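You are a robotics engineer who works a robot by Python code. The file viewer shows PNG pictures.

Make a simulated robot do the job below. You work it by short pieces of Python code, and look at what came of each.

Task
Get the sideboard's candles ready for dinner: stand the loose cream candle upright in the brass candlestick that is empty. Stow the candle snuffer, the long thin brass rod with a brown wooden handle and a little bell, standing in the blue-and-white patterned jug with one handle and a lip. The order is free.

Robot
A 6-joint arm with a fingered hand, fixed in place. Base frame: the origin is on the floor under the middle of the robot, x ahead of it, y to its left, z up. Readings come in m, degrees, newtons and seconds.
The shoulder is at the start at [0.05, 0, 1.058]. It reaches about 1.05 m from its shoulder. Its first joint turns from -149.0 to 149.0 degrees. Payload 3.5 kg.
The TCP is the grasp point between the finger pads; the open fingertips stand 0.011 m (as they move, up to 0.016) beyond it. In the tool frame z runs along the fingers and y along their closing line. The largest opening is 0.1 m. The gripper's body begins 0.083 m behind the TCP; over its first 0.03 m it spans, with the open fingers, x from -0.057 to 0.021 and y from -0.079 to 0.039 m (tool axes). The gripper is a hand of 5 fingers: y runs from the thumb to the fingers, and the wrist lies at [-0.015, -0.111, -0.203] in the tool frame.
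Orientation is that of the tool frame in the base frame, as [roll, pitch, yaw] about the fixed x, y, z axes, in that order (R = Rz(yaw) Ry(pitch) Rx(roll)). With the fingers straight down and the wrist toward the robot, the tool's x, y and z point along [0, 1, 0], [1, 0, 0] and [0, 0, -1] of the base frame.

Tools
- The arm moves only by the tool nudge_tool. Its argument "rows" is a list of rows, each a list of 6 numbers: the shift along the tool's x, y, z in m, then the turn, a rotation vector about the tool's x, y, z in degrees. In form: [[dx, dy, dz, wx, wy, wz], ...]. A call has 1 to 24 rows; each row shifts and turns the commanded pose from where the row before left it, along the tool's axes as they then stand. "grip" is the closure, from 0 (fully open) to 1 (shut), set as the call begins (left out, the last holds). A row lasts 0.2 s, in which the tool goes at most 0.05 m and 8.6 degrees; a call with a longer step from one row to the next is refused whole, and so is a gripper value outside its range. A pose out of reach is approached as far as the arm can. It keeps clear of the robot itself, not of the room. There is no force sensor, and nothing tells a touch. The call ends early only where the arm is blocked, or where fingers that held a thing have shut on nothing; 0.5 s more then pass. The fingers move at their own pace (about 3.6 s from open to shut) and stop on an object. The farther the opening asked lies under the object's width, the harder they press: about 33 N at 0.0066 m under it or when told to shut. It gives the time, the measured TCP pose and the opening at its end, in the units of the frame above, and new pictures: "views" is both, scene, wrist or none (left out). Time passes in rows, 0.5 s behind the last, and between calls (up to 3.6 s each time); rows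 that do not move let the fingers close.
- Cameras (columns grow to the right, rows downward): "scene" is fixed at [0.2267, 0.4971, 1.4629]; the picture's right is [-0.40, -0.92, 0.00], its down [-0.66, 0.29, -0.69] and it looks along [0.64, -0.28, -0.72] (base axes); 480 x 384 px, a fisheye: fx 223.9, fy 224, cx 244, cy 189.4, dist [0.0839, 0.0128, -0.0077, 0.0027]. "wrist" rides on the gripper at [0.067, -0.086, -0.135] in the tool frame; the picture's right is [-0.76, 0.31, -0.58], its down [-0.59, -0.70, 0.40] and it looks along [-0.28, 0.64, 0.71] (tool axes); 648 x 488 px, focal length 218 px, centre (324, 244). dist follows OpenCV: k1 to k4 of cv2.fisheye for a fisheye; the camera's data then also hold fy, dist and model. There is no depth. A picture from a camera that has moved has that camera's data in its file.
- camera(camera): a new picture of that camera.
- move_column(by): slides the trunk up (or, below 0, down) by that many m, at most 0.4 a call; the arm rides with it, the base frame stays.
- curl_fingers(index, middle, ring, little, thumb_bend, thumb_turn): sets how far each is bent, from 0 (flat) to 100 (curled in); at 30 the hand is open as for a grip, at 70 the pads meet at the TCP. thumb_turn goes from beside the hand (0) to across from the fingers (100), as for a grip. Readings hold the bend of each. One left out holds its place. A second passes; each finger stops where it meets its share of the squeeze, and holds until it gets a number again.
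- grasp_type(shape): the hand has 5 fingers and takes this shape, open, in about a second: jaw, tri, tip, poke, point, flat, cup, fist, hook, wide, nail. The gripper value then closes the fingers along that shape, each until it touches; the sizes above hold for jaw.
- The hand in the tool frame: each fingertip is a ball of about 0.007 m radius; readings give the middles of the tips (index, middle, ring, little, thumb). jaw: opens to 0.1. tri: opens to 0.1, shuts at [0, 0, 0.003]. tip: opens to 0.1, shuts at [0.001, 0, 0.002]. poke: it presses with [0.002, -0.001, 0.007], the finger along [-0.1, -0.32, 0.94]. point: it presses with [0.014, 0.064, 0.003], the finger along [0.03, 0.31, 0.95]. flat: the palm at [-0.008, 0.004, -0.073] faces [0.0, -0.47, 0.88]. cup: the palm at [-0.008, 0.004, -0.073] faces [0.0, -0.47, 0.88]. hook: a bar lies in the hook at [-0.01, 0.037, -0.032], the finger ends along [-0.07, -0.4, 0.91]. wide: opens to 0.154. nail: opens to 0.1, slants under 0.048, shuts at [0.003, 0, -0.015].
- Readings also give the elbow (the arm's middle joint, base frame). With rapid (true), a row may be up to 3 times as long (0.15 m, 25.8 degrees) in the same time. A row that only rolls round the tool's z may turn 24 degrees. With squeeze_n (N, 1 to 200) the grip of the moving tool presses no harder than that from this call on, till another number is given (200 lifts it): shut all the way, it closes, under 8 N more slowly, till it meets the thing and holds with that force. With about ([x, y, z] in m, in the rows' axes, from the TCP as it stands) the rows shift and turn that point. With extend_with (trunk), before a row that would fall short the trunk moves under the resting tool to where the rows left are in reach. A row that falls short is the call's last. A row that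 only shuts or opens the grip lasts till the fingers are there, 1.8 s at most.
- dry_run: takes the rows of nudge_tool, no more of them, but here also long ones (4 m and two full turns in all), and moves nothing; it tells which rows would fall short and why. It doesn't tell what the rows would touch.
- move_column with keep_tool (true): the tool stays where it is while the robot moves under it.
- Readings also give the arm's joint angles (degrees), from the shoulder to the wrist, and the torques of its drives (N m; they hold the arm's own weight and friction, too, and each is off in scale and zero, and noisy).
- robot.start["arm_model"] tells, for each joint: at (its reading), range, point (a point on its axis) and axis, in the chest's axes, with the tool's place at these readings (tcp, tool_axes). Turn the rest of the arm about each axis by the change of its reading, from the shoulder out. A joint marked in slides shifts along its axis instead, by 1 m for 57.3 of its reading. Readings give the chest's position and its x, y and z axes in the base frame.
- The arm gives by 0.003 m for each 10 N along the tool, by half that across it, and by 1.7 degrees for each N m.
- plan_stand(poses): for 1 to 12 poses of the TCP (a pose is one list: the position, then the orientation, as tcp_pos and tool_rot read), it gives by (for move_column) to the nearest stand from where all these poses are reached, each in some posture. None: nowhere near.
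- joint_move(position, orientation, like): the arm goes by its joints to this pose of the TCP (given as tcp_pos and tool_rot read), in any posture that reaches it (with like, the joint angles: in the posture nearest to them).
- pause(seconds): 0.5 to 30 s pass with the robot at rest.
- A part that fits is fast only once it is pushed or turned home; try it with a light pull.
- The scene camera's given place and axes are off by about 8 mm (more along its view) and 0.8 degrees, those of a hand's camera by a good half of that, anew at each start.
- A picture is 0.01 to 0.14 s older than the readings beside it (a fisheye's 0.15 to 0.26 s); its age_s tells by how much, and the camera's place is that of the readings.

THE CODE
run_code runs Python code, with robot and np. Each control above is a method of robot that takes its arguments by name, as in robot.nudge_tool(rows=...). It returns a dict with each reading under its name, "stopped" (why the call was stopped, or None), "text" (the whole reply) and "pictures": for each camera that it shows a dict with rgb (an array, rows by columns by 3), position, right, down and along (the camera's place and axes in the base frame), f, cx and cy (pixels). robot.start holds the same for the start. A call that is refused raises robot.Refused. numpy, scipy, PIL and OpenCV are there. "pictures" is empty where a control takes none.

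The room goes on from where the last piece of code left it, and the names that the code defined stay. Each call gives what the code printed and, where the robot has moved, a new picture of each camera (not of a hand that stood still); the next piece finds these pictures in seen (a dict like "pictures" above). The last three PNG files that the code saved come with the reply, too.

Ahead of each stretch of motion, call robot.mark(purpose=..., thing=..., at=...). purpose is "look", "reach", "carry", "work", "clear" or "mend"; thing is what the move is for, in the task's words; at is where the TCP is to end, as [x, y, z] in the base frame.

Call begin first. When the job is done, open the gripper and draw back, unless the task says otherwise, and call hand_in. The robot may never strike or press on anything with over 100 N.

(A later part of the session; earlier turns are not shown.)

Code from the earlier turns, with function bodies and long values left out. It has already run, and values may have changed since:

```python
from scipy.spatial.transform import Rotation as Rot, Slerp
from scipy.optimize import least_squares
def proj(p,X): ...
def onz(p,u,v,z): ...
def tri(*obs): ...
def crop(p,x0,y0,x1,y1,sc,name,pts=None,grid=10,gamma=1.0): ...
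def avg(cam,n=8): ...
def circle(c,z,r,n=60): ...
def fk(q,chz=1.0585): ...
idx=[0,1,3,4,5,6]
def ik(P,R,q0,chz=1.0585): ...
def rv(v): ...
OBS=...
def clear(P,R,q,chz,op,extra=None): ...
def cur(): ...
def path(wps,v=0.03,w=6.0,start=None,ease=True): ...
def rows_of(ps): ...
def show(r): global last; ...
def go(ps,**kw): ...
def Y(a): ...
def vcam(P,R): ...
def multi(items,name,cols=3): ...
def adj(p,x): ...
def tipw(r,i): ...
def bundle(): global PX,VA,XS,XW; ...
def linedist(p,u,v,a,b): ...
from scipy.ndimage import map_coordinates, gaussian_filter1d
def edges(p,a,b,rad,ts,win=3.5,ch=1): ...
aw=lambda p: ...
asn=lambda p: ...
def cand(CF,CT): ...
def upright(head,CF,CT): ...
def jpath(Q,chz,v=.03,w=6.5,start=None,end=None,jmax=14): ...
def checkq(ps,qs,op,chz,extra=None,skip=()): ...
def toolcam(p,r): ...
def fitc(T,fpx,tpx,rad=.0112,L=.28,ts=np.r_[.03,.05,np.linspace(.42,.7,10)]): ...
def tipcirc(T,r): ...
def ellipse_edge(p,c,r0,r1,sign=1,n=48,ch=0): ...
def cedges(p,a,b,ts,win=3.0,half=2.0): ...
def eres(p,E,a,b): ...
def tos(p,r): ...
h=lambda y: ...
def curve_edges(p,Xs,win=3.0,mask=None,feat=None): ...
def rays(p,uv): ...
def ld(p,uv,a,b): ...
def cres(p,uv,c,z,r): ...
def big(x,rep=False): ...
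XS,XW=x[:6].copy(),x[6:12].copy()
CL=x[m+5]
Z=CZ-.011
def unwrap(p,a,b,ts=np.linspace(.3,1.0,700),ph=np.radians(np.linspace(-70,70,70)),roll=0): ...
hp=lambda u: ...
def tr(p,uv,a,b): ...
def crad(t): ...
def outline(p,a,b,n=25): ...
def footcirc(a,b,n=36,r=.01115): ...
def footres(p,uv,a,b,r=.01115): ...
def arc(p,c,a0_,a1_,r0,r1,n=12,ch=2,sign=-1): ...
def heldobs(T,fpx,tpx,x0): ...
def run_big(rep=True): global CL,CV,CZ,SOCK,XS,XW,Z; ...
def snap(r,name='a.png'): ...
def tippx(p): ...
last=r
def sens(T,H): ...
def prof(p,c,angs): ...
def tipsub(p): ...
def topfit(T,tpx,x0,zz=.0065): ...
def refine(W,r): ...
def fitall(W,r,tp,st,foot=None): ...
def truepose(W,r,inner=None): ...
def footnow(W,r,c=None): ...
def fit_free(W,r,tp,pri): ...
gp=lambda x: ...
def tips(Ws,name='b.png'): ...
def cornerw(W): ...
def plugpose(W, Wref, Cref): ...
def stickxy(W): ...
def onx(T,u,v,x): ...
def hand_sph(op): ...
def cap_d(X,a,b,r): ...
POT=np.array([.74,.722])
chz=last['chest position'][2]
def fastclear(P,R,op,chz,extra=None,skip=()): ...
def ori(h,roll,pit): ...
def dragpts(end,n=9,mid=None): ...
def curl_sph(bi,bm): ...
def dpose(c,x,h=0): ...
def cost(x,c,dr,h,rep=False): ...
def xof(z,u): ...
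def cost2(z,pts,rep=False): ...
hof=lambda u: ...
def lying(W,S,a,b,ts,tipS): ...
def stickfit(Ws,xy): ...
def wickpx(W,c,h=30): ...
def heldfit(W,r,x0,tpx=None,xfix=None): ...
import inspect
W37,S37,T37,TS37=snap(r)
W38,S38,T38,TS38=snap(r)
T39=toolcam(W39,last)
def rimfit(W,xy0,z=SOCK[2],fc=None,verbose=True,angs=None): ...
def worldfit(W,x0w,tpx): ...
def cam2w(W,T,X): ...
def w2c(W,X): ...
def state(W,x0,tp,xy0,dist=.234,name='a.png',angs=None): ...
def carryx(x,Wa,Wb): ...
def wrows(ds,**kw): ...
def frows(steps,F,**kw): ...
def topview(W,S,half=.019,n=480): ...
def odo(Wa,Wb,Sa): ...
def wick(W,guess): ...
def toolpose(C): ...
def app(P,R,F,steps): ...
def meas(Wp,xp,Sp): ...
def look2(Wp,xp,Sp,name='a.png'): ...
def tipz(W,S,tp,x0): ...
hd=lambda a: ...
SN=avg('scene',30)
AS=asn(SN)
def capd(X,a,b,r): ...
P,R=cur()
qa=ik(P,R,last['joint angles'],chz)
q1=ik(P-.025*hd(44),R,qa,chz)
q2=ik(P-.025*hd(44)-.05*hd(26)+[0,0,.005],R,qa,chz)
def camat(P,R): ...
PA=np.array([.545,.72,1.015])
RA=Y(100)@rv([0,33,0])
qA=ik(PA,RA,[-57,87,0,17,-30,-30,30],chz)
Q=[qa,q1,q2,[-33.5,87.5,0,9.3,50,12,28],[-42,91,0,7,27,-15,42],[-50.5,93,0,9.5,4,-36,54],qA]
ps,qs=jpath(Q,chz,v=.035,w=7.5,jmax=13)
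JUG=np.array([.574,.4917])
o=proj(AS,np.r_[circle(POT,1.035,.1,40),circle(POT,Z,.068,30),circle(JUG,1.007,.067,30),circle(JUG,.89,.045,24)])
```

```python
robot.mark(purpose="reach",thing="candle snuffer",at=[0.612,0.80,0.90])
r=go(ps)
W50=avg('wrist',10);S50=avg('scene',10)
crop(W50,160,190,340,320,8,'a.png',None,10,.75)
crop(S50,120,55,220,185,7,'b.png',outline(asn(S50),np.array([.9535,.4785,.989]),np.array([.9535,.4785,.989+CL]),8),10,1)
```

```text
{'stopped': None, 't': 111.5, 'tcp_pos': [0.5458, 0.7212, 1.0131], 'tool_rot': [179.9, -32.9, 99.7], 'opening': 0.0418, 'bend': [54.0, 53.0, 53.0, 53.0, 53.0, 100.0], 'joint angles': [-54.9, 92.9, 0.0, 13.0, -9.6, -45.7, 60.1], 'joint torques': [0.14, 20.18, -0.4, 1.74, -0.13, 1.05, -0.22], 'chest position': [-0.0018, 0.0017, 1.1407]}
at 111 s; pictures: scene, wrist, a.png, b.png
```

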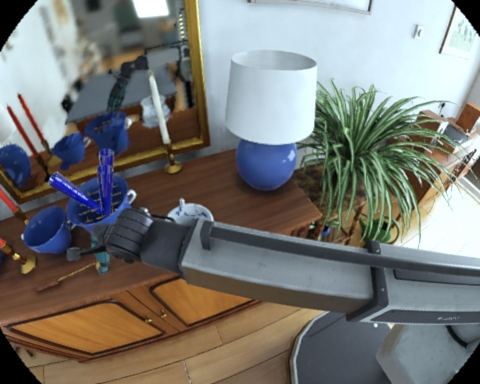

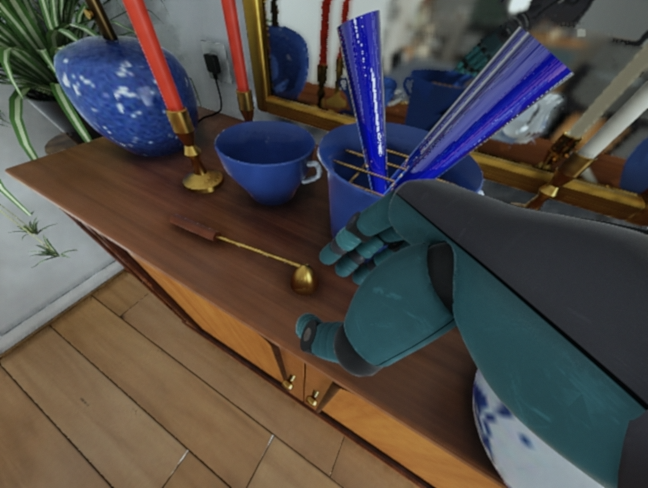

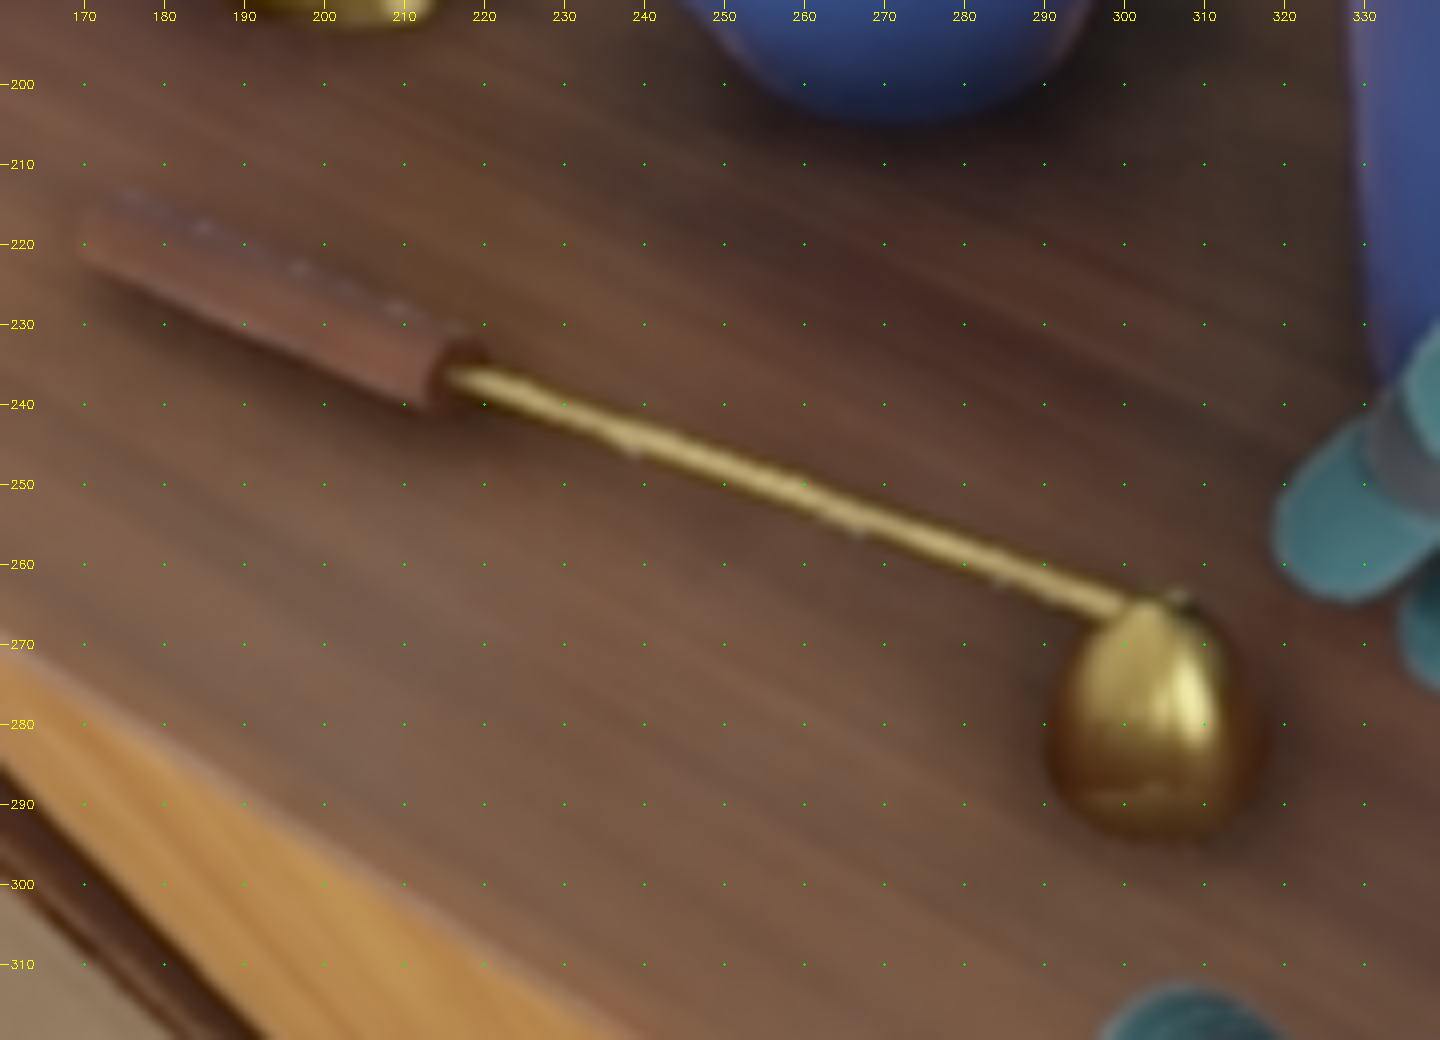

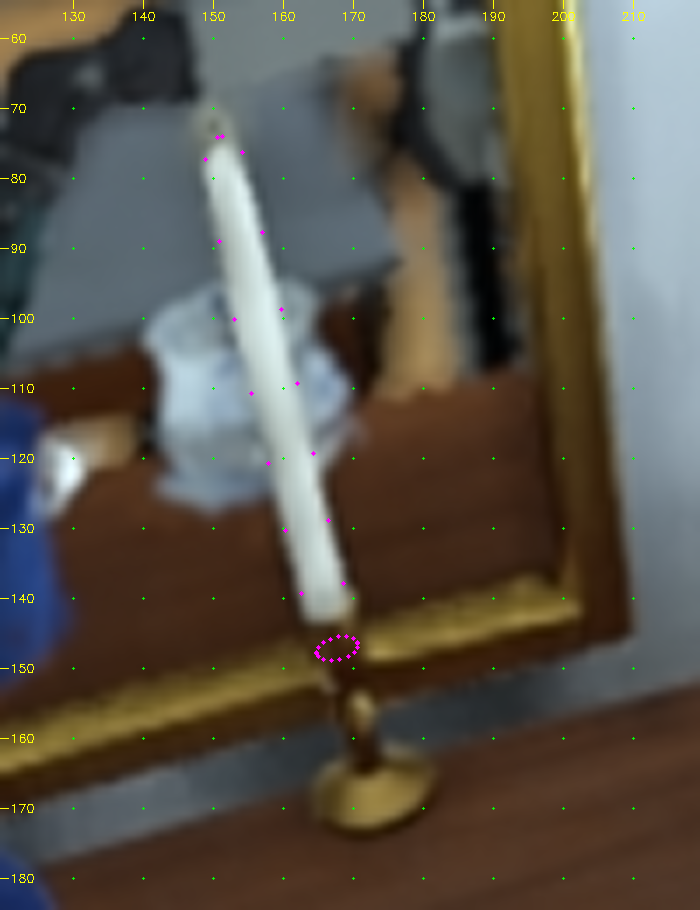

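```python
C50=aw(W50)
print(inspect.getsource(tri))
def tri2(obs):
    A=np.zeros((3,3));b=np.zeros(3)
    for C,uv in obs:
        d=rays(C,np.array([uv],float))[0];M=np.eye(3)-np.outer(d,d);A+=M;b+=M@C['position']
    X=np.linalg.solve(A,b);return X,[ (proj(C,X)[0]-uv).round(1) for C,uv in obs]
for n,a,b in(('apex',(303,266.5),(96,261.6)),('joint',(216,236.2),(56.8,280.4)),('end',(173,218),(35.2,288.8)),('base',(304,283),(102.2,267.3))): print(n,*tri2([(C50,a),(AS,b)]))
print(C50['position'])
for z in(.882,.884,.886): print(onz(C50,(304,283),z).round(4),onz(C50,(173,218),z+.007).round(4),onz(AS,(102.2,267.3),z).round(4),onz(AS,(35.2,288.8),z+.007).round(4))
multi([(W50,304,280,22),(W50,216,236,14),(W50,177,220,14),(SN,101,266,10),(SN,57,280,8),(SN,37,288,8)],'a.png')
```

```text
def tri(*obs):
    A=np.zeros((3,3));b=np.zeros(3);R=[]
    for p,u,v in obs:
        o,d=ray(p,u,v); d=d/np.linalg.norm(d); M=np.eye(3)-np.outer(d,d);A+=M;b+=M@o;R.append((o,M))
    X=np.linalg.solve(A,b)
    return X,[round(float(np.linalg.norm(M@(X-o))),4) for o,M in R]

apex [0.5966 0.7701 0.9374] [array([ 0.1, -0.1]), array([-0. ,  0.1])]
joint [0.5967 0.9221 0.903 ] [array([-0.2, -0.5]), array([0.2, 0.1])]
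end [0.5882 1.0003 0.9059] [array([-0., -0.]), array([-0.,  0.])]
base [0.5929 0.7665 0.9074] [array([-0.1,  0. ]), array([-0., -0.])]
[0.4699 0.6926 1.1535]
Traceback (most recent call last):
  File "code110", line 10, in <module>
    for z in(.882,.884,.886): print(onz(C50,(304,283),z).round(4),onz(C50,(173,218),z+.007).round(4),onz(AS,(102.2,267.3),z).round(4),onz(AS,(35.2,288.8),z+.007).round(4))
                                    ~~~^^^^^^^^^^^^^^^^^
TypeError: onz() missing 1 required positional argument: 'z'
at 111 s; pictures: none, as the robot has not moved
```

```python
def oz(C,uv,z): d=rays(C,np.array([uv],float))[0];return C['position']+d*(z-C['position'][2])/d[2]
for z in(.882,.884,.886): print(oz(C50,(304,283),z).round(4),oz(C50,(173,218),z+.007).round(4),oz(AS,(102.2,267.3),z).round(4),oz(AS,(35.2,288.8),z+.007).round(4))
def bright(p,g=.6): q=dict(p);q['rgb']=255*(np.clip(p['rgb'],0,255)/255)**g;return q
multi([(bright(W50),304,280,22),(bright(W50),216,236,14),(bright(W50),177,220,14),(bright(SN),101,266,10),(bright(SN),57,280,8),(bright(SN),37,288,8)],'a.png')
o=proj(C50,np.r_[circle(POT,1.035,.1,60),circle(POT,Z,.068,30),circle(JUG,.935,.077,60),np.c_[np.full(30,.525),np.linspace(.55,1.5,30),np.full(30,Z)]])
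crop(W50,0,0,648,488,2,'b.png',o,50,.8)
```

```text
[0.6057 0.7741 0.882 ] [0.5962 1.0212 0.889 ] [0.6096 0.779  0.882 ] [0.5992 1.0157 0.889 ]
[0.6047 0.7735 0.884 ] [0.5952 1.0187 0.891 ] [0.6082 0.778  0.884 ] [0.5979 1.0139 0.891 ]
[0.6037 0.7729 0.886 ] [0.5943 1.0162 0.893 ] [0.6069 0.777  0.886 ] [0.5966 1.0121 0.893 ]
at 111 s; pictures: a.png, b.png
```

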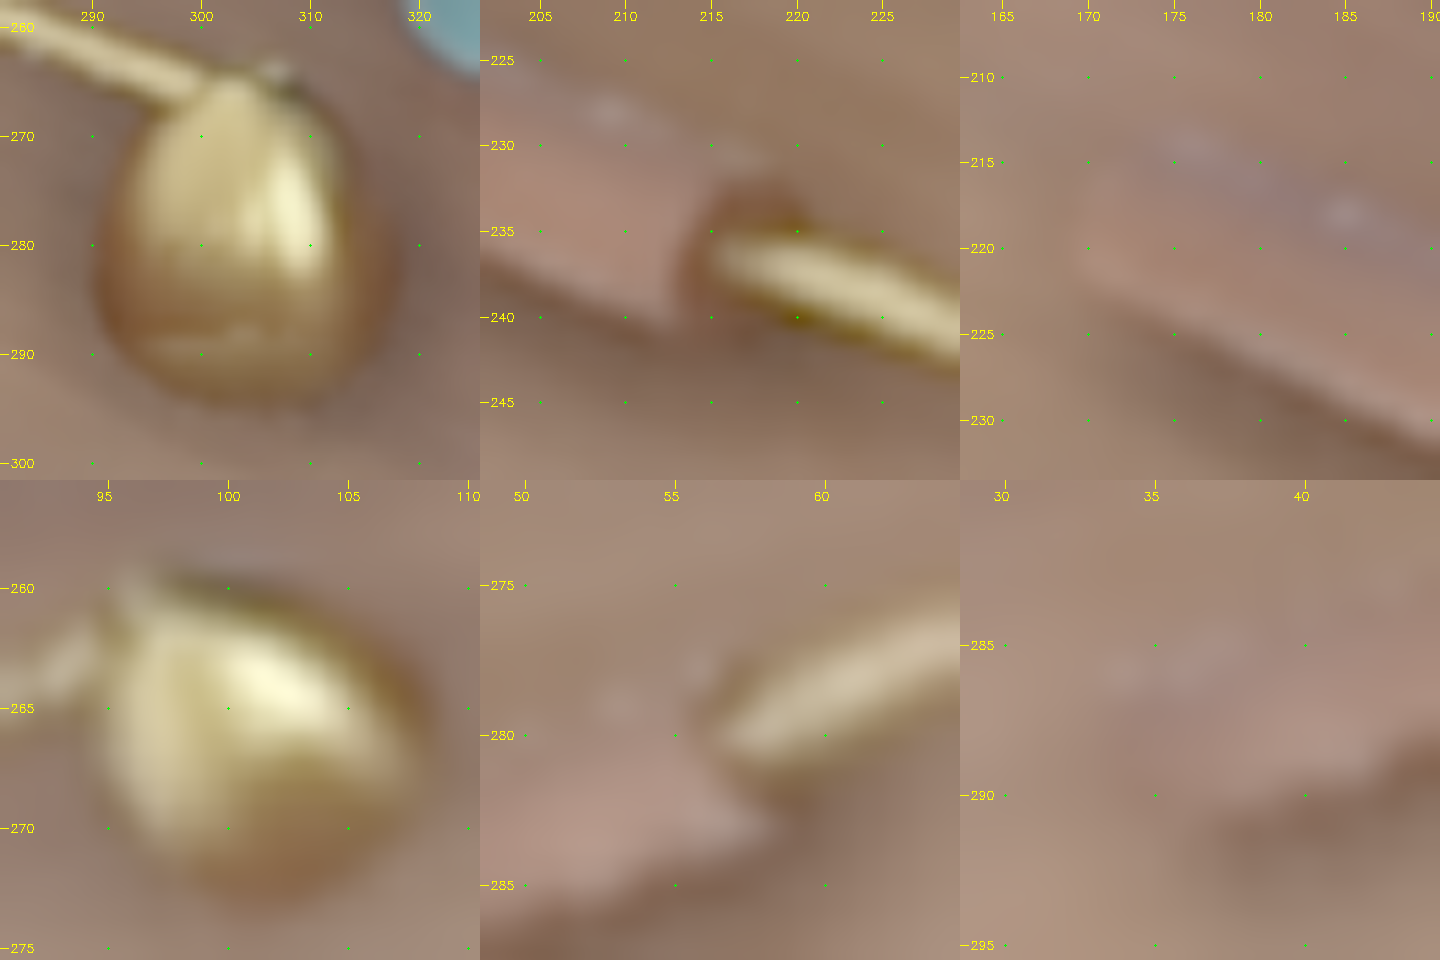

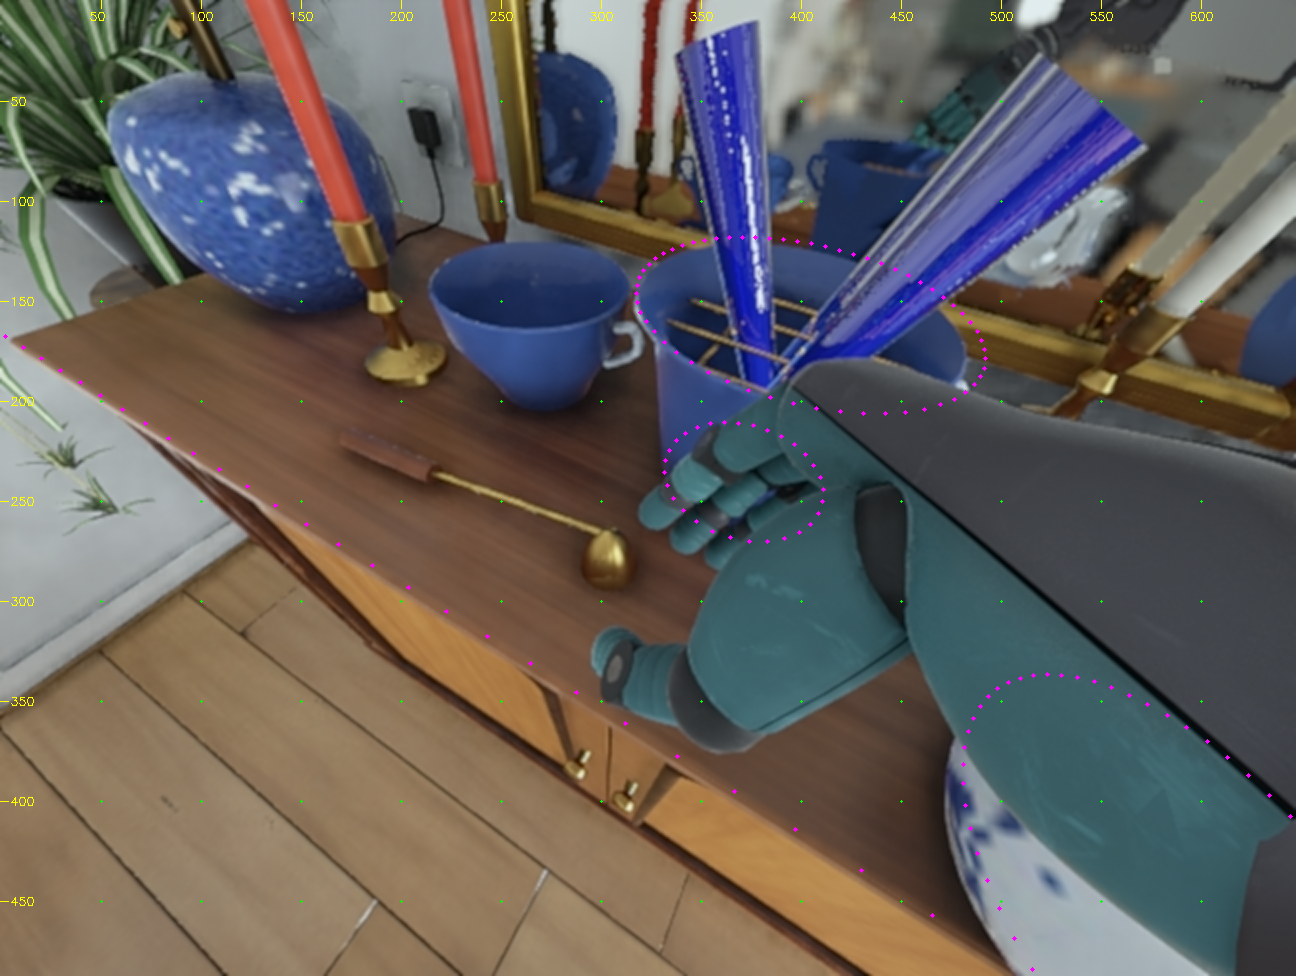

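```python
AP=oz(C50,(303,267),.925);EN=oz(C50,(173,218),.892);print(AP,EN,np.linalg.norm(AP-EN))
def gframe(a,roll,p,sg):
    a=a/np.linalg.norm(a);n=np.cross(a,[0,0,1.]);n/=np.linalg.norm(n);R0=np.c_[a,n,np.cross(a,n)]
    return R0@rv([-roll,0,0])@rv([0,0,-sg])@rv([0,p,0])
a=(EN-AP)/np.linalg.norm(EN-AP);print((gframe(a,40,15,13).T@a).round(2),gframe(a,40,0,0).round(2))
qn=np.array(last['joint angles'])
for s in(.045,.06):
  for roll in(25,35,45):
    for p in(12,18,24,30):
        R=gframe(a,roll,p,13);P=AP+s*a;q=ik(P,R,qn,chz);c=fastclear(P,R,.03,chz)[0]
        print(s,roll,p,q[idx].round(1),c[:2])
```

```text
[0.603  0.7742 0.925 ] [0.5947 1.0175 0.892 ] 0.24559137212116683
[0.94 0.22 0.25] [[-0.03  0.76  0.65]
 [ 0.99  0.11 -0.08]
 [-0.13  0.64 -0.76]]
Traceback (most recent call last):
  File "code112", line 10, in <module>
    R=gframe(a,roll,p,13);P=AP+s*a;q=ik(P,R,qn,chz);c=fastclear(P,R,.03,chz)[0]
                                     ~~^^^^^^^^^^^^
  File "code4", line 39, in ik
    r=least_squares(f,np.array(q0,float)[idx],method='lm');q=np.zeros(7);q[idx]=r.x;return q
  File "code4", line 37, in f
    q=np.zeros(7);q[idx]=x;p,r=fk(q,chz)[:2]
                               ~~^^^^^^^
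  File "code4", line 30, in fk
    C=np.array(s['chest axes']).T; c=np.array([-0.0009,-0.0001,chz])
               ~^^^^^^^^^^^^^^
TypeError: 'float' object is not subscriptable
at 111 s; pictures: none, as the robot has not moved
```

```python
s=robot.start
print(fk(np.array(last['joint angles']),chz)[0],last['tcp_pos'])
for s1 in(.045,.06):
  for roll in(25,35,45):
    for p_ in(12,18,24,30):
        R=gframe(a,roll,p_,13);P=AP+s1*a;q=ik(P,R,qn,chz);c=fastclear(P,R,.03,chz)[0]
        print(s1,roll,p_,q[idx].round(1),(P+R@[-.015,-.111,-.203])[2].round(3),c[:3])
```

```text
[0.5444 0.7174 1.0151] [0.5458, 0.7212, 1.0131]
0.045 25 12 [-62.9  84.9  21.1 -53.3 -49.7  66.2] 1.065 [(0.0163, 'thumb', 'top'), (0.0349, 'fing', 'pot'), (0.1378, 'boom', 'jug')]
0.045 25 18 [-61.8  84.6  20.3 -50.4 -44.3  67.3] 1.064 [(0.0163, 'thumb', 'top'), (0.0295, 'fing', 'pot'), (0.1248, 'boom', 'jug')]
0.045 25 24 [-60.7  84.3  19.6 -47.2 -38.8  68.1] 1.06 [(0.0163, 'thumb', 'top'), (0.0245, 'fing', 'pot'), (0.11, 'boom', 'jug')]
0.045 25 30 [-59.5  83.8  19.  -43.6 -33.1  68.5] 1.054 [(0.0164, 'thumb', 'top'), (0.0199, 'fing', 'pot'), (0.0948, 'boom', 'jug')]
0.045 35 12 [-64.   82.6  20.5 -67.7 -46.9  74.7] 1.034 [(0.0132, 'thumb', 'top'), (0.0411, 'tips', 'pot'), (0.1473, 'boom', 'jug')]
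0.045 35 18 [-62.9  82.5  19.7 -65.9 -41.2  76.7] 1.034 [(0.0132, 'thumb', 'top'), (0.0389, 'fing', 'pot'), (0.1339, 'boom', 'jug')]
0.045 35 24 [-61.7  82.2  19.  -64.1 -35.3  78.6] 1.031 [(0.0132, 'thumb', 'top'), (0.0344, 'fing', 'pot'), (0.1197, 'boom', 'jug')]
0.045 35 30 [-60.4  81.8  18.5 -62.3 -29.3  80.4] 1.027 [(0.0133, 'thumb', 'top'), (0.0287, 'fing', 'pot'), (0.1038, 'boom', 'jug')]
0.045 45 12 [-64.8  80.2  20.2 -83.2 -45.9  84.4] 1.0 [(0.0106, 'thumb', 'top'), (0.0442, 'tips', 'pot'), (0.1552, 'boom', 'jug')]
0.045 45 18 [-63.7  80.1  19.4 -82.8 -40.   87.5] 1.001 [(0.0106, 'thumb', 'top'), (0.0416, 'tips', 'pot'), (0.1411, 'boom', 'jug')]
0.045 45 24 [-62.4  79.9  18.7 -83.  -34.   91.2] 1.0 [(0.0106, 'thumb', 'top'), (0.0394, 'tips', 'pot'), (0.1261, 'boom', 'jug')]
0.045 45 30 [-61.1  79.6  18.2 -84.1 -27.8  95.6] 0.997 [(0.0106, 'thumb', 'top'), (0.0368, 'fing', 'pot'), (0.1098, 'boom', 'jug')]
0.06 25 12 [-63.4  84.8  21.9 -53.6 -50.1  66.6] 1.063 [(0.0143, 'thumb', 'top'), (0.0421, 'fing', 'pot'), (0.1436, 'boom', 'jug')]
0.06 25 18 [-62.3  84.6  21.1 -50.7 -44.7  67.8] 1.062 [(0.0143, 'thumb', 'top'), (0.0363, 'fing', 'pot'), (0.1302, 'boom', 'jug')]
0.06 25 24 [-61.2  84.2  20.4 -47.6 -39.1  68.8] 1.058 [(0.0143, 'thumb', 'top'), (0.0309, 'fing', 'pot'), (0.1164, 'boom', 'jug')]
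0.06 25 30 [-60.   83.8  19.7 -44.2 -33.5  69.3] 1.052 [(0.0144, 'thumb', 'top'), (0.026, 'fing', 'pot'), (0.1011, 'boom', 'jug')]
0.06 35 12 [-64.5  82.6  21.3 -67.8 -47.4  75. ] 1.032 [(0.0112, 'thumb', 'top'), (0.0497, 'tips', 'pot'), (0.1473, 'tips', 'pot2')]
0.06 35 18 [-63.4  82.5  20.5 -66.  -41.6  77. ] 1.032 [(0.0112, 'thumb', 'top'), (0.0466, 'fing', 'pot'), (0.1399, 'boom', 'jug')]
0.06 35 24 [-62.2  82.2  19.8 -64.3 -35.8  79. ] 1.029 [(0.0112, 'thumb', 'top'), (0.0404, 'fing', 'pot'), (0.1256, 'boom', 'jug')]
0.06 35 30 [-61.   81.8  19.2 -62.7 -29.8  81. ] 1.025 [(0.0113, 'thumb', 'top'), (0.0344, 'fing', 'pot'), (0.1109, 'boom', 'jug')]
0.06 45 12 [-65.3  80.2  20.9 -83.1 -46.4  84.4] 0.998 [(0.0086, 'thumb', 'top'), (0.0526, 'tips', 'pot'), (0.148, 'tips', 'pot2')]
0.06 45 18 [-64.2  80.1  20.2 -82.8 -40.5  87.6] 0.999 [(0.0086, 'thumb', 'top'), (0.0502, 'tips', 'pot'), (0.1471, 'boom', 'jug')]
0.06 45 24 [-63.   79.9  19.5 -83.  -34.5  91.2] 0.998 [(0.0086, 'thumb', 'top'), (0.0481, 'fing', 'pot'), (0.1323, 'boom', 'jug')]
0.06 45 30 [-61.6  79.6  18.9 -84.  -28.4  95.6] 0.995 [(0.0086, 'thumb', 'top'), (0.0435, 'fing', 'pot'), (0.1164, 'boom', 'jug')]
at 111 s; pictures: none, as the robot has not moved
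```

```python
s1=.048;R1=gframe(a,38,28,16);P1=AP+s1*a;print(ik(P1,R1,qn,chz).round(1))
Pp=P1-.03*R1[:,2]
ps=path([(Pp,R1)],v=.03,w=7)
for p_,r_ in ps: print(p_.round(3),ik(p_,r_,qn,chz)[idx].round(0),fastclear(p_,r_,.04,chz)[0][:2])
dr=robot.dry_run(rows=rows_of(ps+[(P1,R1)]));print(dr['text'])
if 'every row' in dr['text'] and min(fastclear(p_,r_,.04,chz)[0][0][0] for p_,r_ in ps)>.02:
    robot.mark(purpose="reach",thing="candle snuffer",at=P1.round(4).tolist())
    r=go(ps,grip=.67)
    W51=avg('wrist',10);C51=aw(W51)
    o=proj(C51,np.r_[[AP+t*a for t in np.linspace(0,.2456,11)],circle([.605,.7735],Z,.0195,16)])
    crop(W51,130,170,380,370,5,'a.png',o,10,.7)
```

```text
[-60.7  81.6   0.   18.6 -64.8 -29.1  78. ]
[0.546 0.721 1.013] [-55.  93.  13. -10. -46.  61.] [(0.0538, 'fing', 'pot'), (0.0809, 'palm', 'jug')]
[0.549 0.728 1.008] [-56.  92.  13. -13. -44.  61.] [(0.0509, 'fing', 'pot'), (0.0853, 'palm', 'jug')]
[0.555 0.74  0.998] [-57.  91.  14. -19. -42.  61.] [(0.0438, 'palm', 'pot'), (0.0936, 'palm', 'jug')]
[0.561 0.753 0.988] [-58.  90.  15. -26. -39.  62.] [(0.037, 'palm', 'pot'), (0.0881, 'thumb', 'top')]
[0.567 0.766 0.978] [-59.  88.  15. -33. -37.  64.] [(0.0324, 'palm', 'pot'), (0.0759, 'thumb', 'top')]
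[0.573 0.779 0.968] [-60.  87.  16. -41. -34.  67.] [(0.0313, 'palm', 'pot'), (0.0638, 'thumb', 'top')]
[0.579 0.792 0.958] [-60.  85.  16. -49. -32.  70.] [(0.0311, 'fing', 'pot'), (0.0519, 'thumb', 'top')]
[0.585 0.805 0.948] [-61.  84.  17. -58. -31.  73.] [(0.0328, 'fing', 'pot'), (0.0402, 'thumb', 'top')]
[0.589 0.811 0.943] [-61.  83.  18. -63. -30.  75.] [(0.0344, 'thumb', 'top'), (0.0346, 'fing', 'pot')]
every row is in reach
fingertips at the last pose, as now bent (base frame): [[0.619, 0.838, 0.932], [0.628, 0.823, 0.93], [0.635, 0.809, 0.932], [0.639, 0.791, 0.941], [0.579, 0.81, 0.901]]
{'stopped': None, 't': 113.5, 'tcp_pos': [0.5861, 0.8092, 0.9442], 'tool_rot': [146.3, -5.9, 121.4], 'opening': 0.0343, 'bend': [57.0, 57.0, 57.0, 56.0, 57.0, 100.0], 'joint angles': [-61.0, 83.4, 0.0, 17.2, -62.2, -29.5, 74.9], 'joint torques': [-1.31, 23.27, 0.19, -3.62, -0.52, 0.44, -0.24], 'chest position': [-0.0018, 0.0019, 1.1407]}
at 113 s; pictures: scene, wrist, a.png
```

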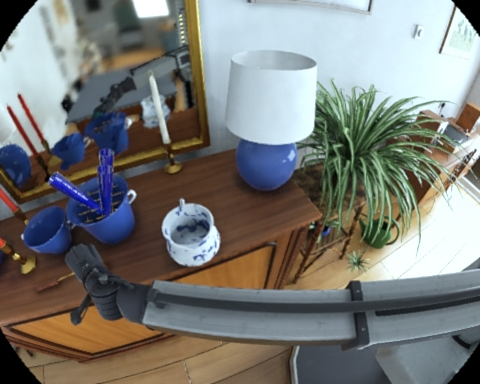

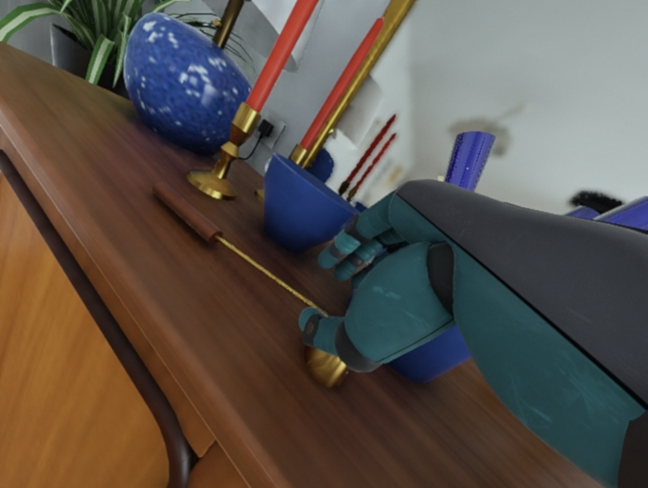

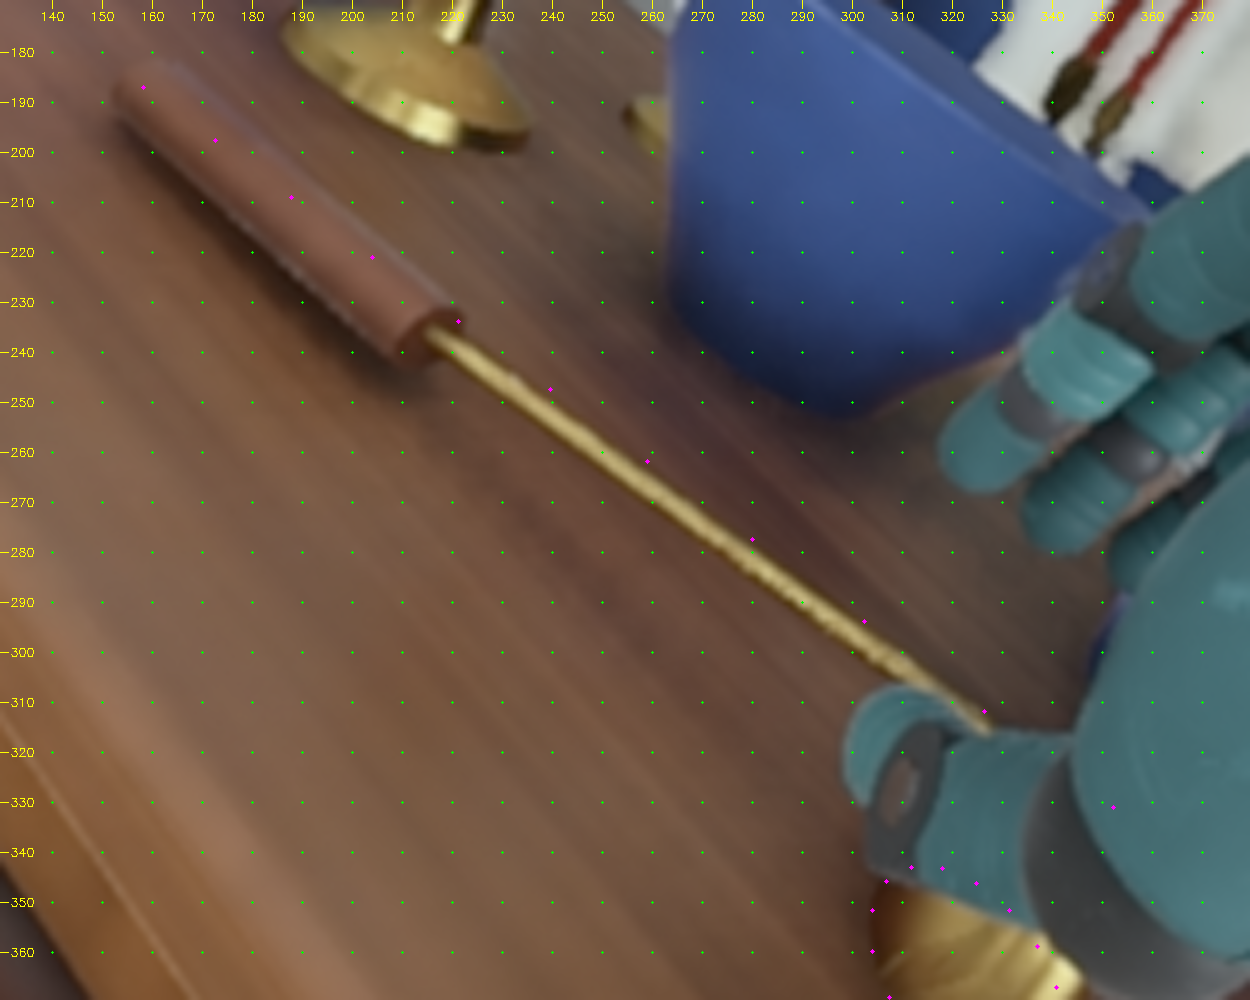

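```python
def rodpts(W,p0,p1,n=20,win=5):
    im=W['rgb'].astype(float);g=im[...,1]-im[...,2]*.7;p0=np.array(p0,float);p1=np.array(p1,float);d=(p1-p0)/np.linalg.norm(p1-p0);nn=np.array([-d[1],d[0]]);out=[]
    for t in np.linspace(0,1,n):
        u=np.linspace(-win,win,81);pp=p0+t*(p1-p0)+u[:,None]*nn;v=np.mean([map_coordinates(g,[pp[:,1]+k*d[1],pp[:,0]+k*d[0]],order=1) for k in(-2,-1,0,1,2)],0)
        b=np.median(np.r_[v[:10],v[-10:]]);w=np.clip(v-b-.2*(v.max()-b),0,.3*(v.max()-b));out.append(p0+t*(p1-p0)+nn*(w@u)/w.sum())
    return np.array(out)
e50=rodpts(W50,(224,239),(292,263));e51=rodpts(W51,(224,242),(305,300))
print(tri2([(C50,(216,236.2)),(C51,(215.5,236))]),tri2([(C50,(173,218)),(C51,(157.5,186.5))]))
def f(x):
    A,B=x[:3],x[3:6];Ca=adj(C50,np.r_[x[7:10],0,0,0]);Cb=adj(C51,np.r_[x[10:13],0,0,0]);J=A+x[6]*(B-A)
    return np.r_[ld(Ca,e50,A,B)/.001,ld(Cb,e51,A,B)/.0007,(proj(Ca,A)[0]-[303,267])/1,(proj(Ca,J)[0]-[216,236.2])/.5,(proj(Cb,J)[0]-[215.5,236])/.5,(proj(Ca,B)[0]-[173,218])/1.5,(proj(Cb,B)[0]-[157.5,186.5])/1.5,x[7:13]/.001]
ss=least_squares(f,np.r_[AP,EN,.62,np.zeros(6)],x_scale=.001);print(ss.x.round(4),np.round(ss.fun[40:],1))
A_,B_=ss.x[:3],ss.x[3:6];pts=np.r_[[A_+t*(B_-A_) for t in np.linspace(0,1,13)],circle([.605,.7735],Z,.0195,16)]
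multi([(bright(W50),200,230,40,proj(C50,pts)),(bright(W50),280,265,40,proj(C50,pts)),(bright(W51),190,215,50,proj(C51,pts)),(bright(W51),280,280,50,proj(C51,pts)),(bright(W51),330,360,40,proj(C51,pts)),(bright(SN),72,272,40,proj(AS,pts))],'a.png')
```

```text
(array([0.5982, 0.9249, 0.8987]), [array([0., 0.]), array([-0., -0.])]) (array([0.5948, 1.0183, 0.8917]), [array([-0.3, -0.1]), array([0.2, 0.3])])
[ 0.6062  0.7761  0.9201  0.5942  1.0205  0.8857  0.6105  0.     -0.0001  0.     -0.      0.     -0.0001] [ 0.1 -0.2  0.1 -0.9  1.  -1.2  0.1  1.6 -2.3  2.5  0.  -0.1  0.  -0.   0.  -0.1]
at 113 s; pictures: a.png
```

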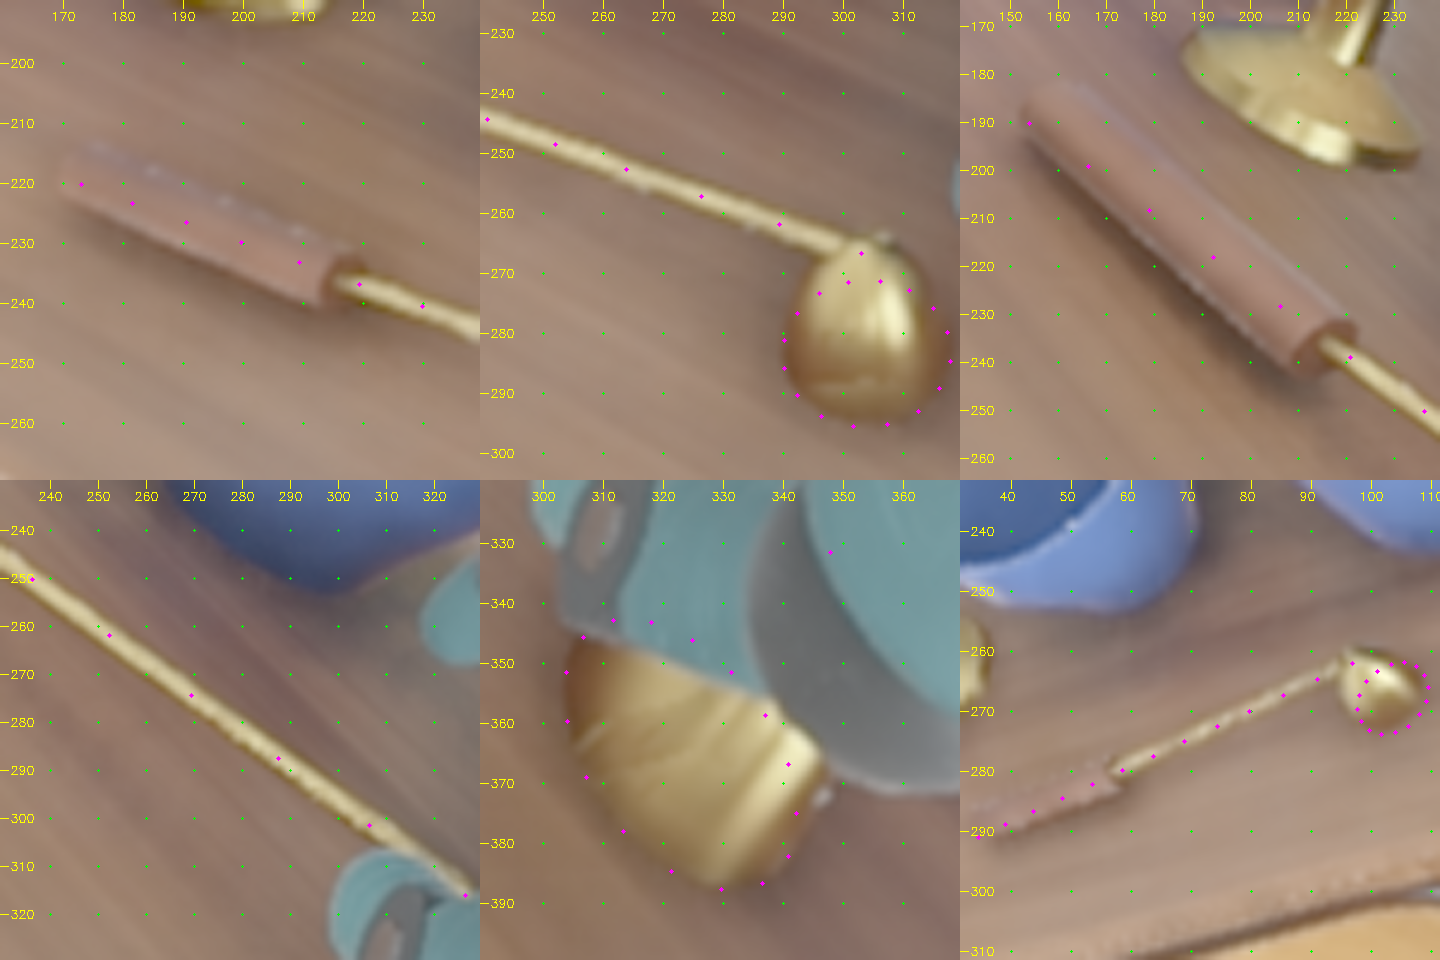

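```python
AP=A_.copy();JT=np.array([.5985,.925,.8988]);EN=np.array([.5948,1.0183,.8917]);a=(JT-AP)/np.linalg.norm(JT-AP)
Ts=[T37,T38,T39,toolcam(W51,last)]
TM=dict(T39);TM['position']=np.mean([t['position'] for t in Ts],0);Rt=Rot.from_matrix([np.c_[t['right'],t['down'],t['along']] for t in Ts]).mean().as_matrix();TM['right'],TM['down'],TM['along']=Rt.T
n0=adj(dict(T39,position=np.array([.067,-.086,-.135]),right=TM['right'],down=TM['down'],along=TM['along']),np.r_[XW[:3],0,0,0]);print(TM['position'],n0['position'],[t['position'] for t in Ts])
TM['position']=(TM['position']+2*n0['position'])/3
def toolpose(C):
    R=np.array([C['right'],C['down'],C['along']]).T@np.array([TM['right'],TM['down'],TM['along']]);R=Rot.from_matrix(R).as_matrix();return C['position']-R@TM['position'],R
def best(W):
    P,R=cur();P2,R2=toolpose(aw(W));print('readings',P,'camera',P2.round(4),'fk',fk(np.array(last['joint angles']),chz)[0].round(4));return (P+P2)/2,Rot.from_matrix([R,R2]).mean().as_matrix()
st=best(W51)
P1=AP+.046*a+[0,0,.0005];R1=st[1];print(P1,ik(P1,R1,last['joint angles'],chz).round(1),fastclear(P1,R1,.034,chz)[0][:2],R1.T@(P1-st[0]))
r=go(path([(P1,R1)],v=.014,start=st))
W52=avg('wrist',8);C52=aw(W52);best(W52);print(r['fingertips'])
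pts=np.r_[[AP+t*a for t in np.linspace(0,.15,11)],circle([.605,.7735],Z,.0195,16)]
crop(W52,130,160,380,390,5,'a.png',np.r_[proj(C52,pts),tipcirc(TM,r)],10,.7)
```

```text
[ 0.0643 -0.0778 -0.1245] [ 0.0647 -0.0789 -0.1256] [array([ 0.0634, -0.0772, -0.1238]), array([ 0.0649, -0.0792, -0.125 ]), array([ 0.0652, -0.0775, -0.1249]), array([ 0.0639, -0.0772, -0.1244])]
readings [0.5861 0.8092 0.9442] camera [0.5878 0.8095 0.9441] fk [0.5869 0.8067 0.9468]
[0.6039 0.8215 0.9141] [-60.5  81.3   0.   18.7 -65.3 -28.2  78.2] [(0.0067, 'thumb', 'top'), (0.0306, 'fing', 'pot')] [-0.0015  0.0006  0.0366]
{'stopped': None, 't': 114.7, 'tcp_pos': [0.6053, 0.8222, 0.9144], 'tool_rot': [146.4, -5.9, 121.3], 'opening': 0.0343, 'bend': [57.0, 57.0, 57.0, 56.0, 57.0, 100.0], 'joint angles': [-60.4, 81.5, 0.0, 18.6, -64.8, -28.2, 77.8], 'joint torques': [-0.49, 23.55, -0.47, -4.48, -0.63, 0.41, -0.15], 'chest position': [-0.0018, 0.002, 1.1407]}
readings [0.6053 0.8222 0.9144] camera [0.6042 0.8217 0.9136] fk [0.6043 0.8205 0.9173]
[[0.0056, 0.0235, 0.0039], [-0.011, 0.0241, 0.0043], [-0.0272, 0.0242, 0.0001], [-0.0434, 0.0267, -0.0113], [-0.0005, -0.0239, 0.0031]]
at 115 s; pictures: scene, wrist, a.png
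```

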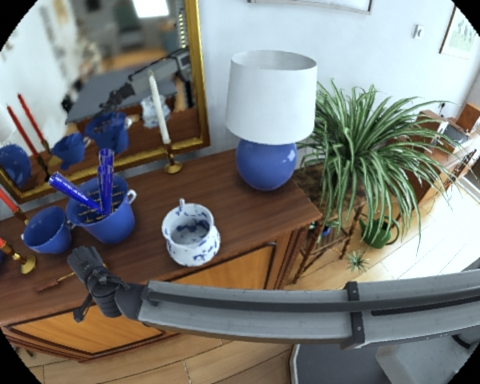

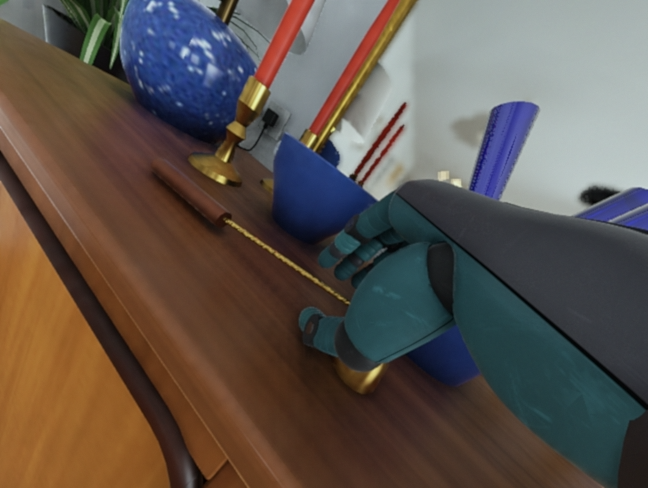

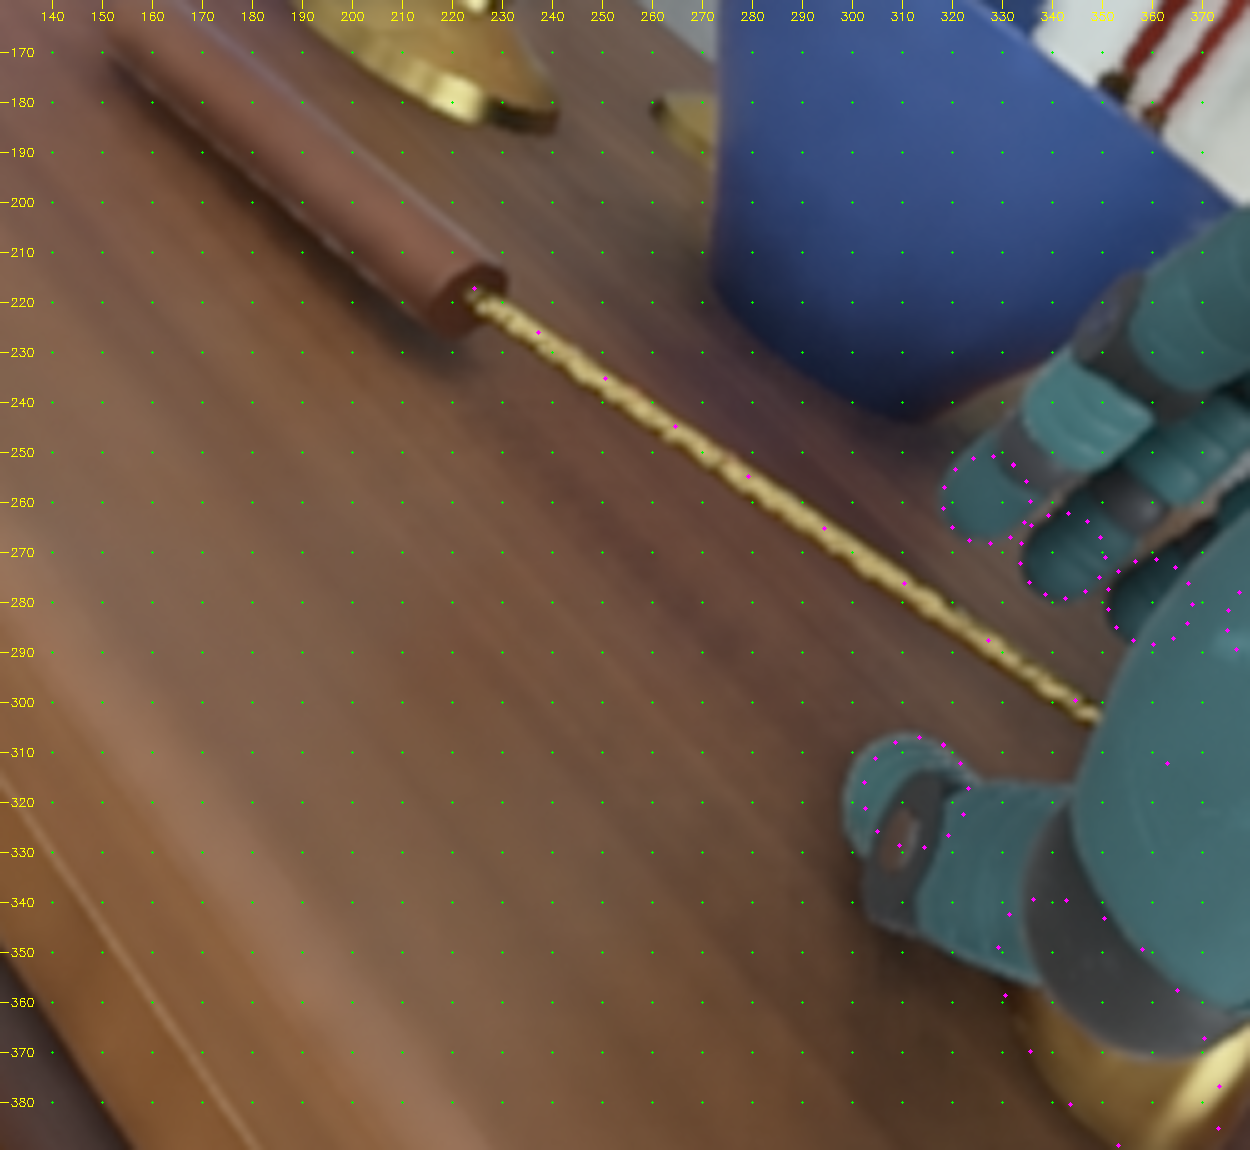

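```python
r=robot.nudge_tool(rows=[[0]*6],grip=1.0,squeeze_n=10);show(r);print(r['fingertips'])
W53=avg('wrist',8);C53=aw(W53);st=best(W53)
crop(W53,130,140,400,410,5,'a.png',np.r_[proj(C53,pts),tipcirc(TM,r)],10,.7)
```

```text
{'stopped': None, 't': 117.2, 'tcp_pos': [0.6053, 0.8221, 0.9144], 'tool_rot': [146.4, -5.9, 121.3], 'opening': 0.0004, 'bend': [67.0, 72.0, 71.0, 72.0, 73.0, 100.0], 'joint angles': [-60.4, 81.5, 0.0, 18.6, -64.8, -28.2, 77.8], 'joint torques': [0.06, 23.94, 0.54, -4.53, -0.67, 0.39, -0.12], 'chest position': [-0.0018, 0.002, 1.1407]}
[[0.0059, 0.0104, 0.0032], [-0.0111, 0.002, 0.0032], [-0.027, 0.0039, 0.001], [-0.0434, 0.0064, -0.0127], [0.0008, -0.0012, 0.0001]]
readings [0.6053 0.8221 0.9144] camera [0.6041 0.8217 0.9135] fk [0.6043 0.8205 0.9173]
at 117 s; pictures: scene, wrist, a.png
```

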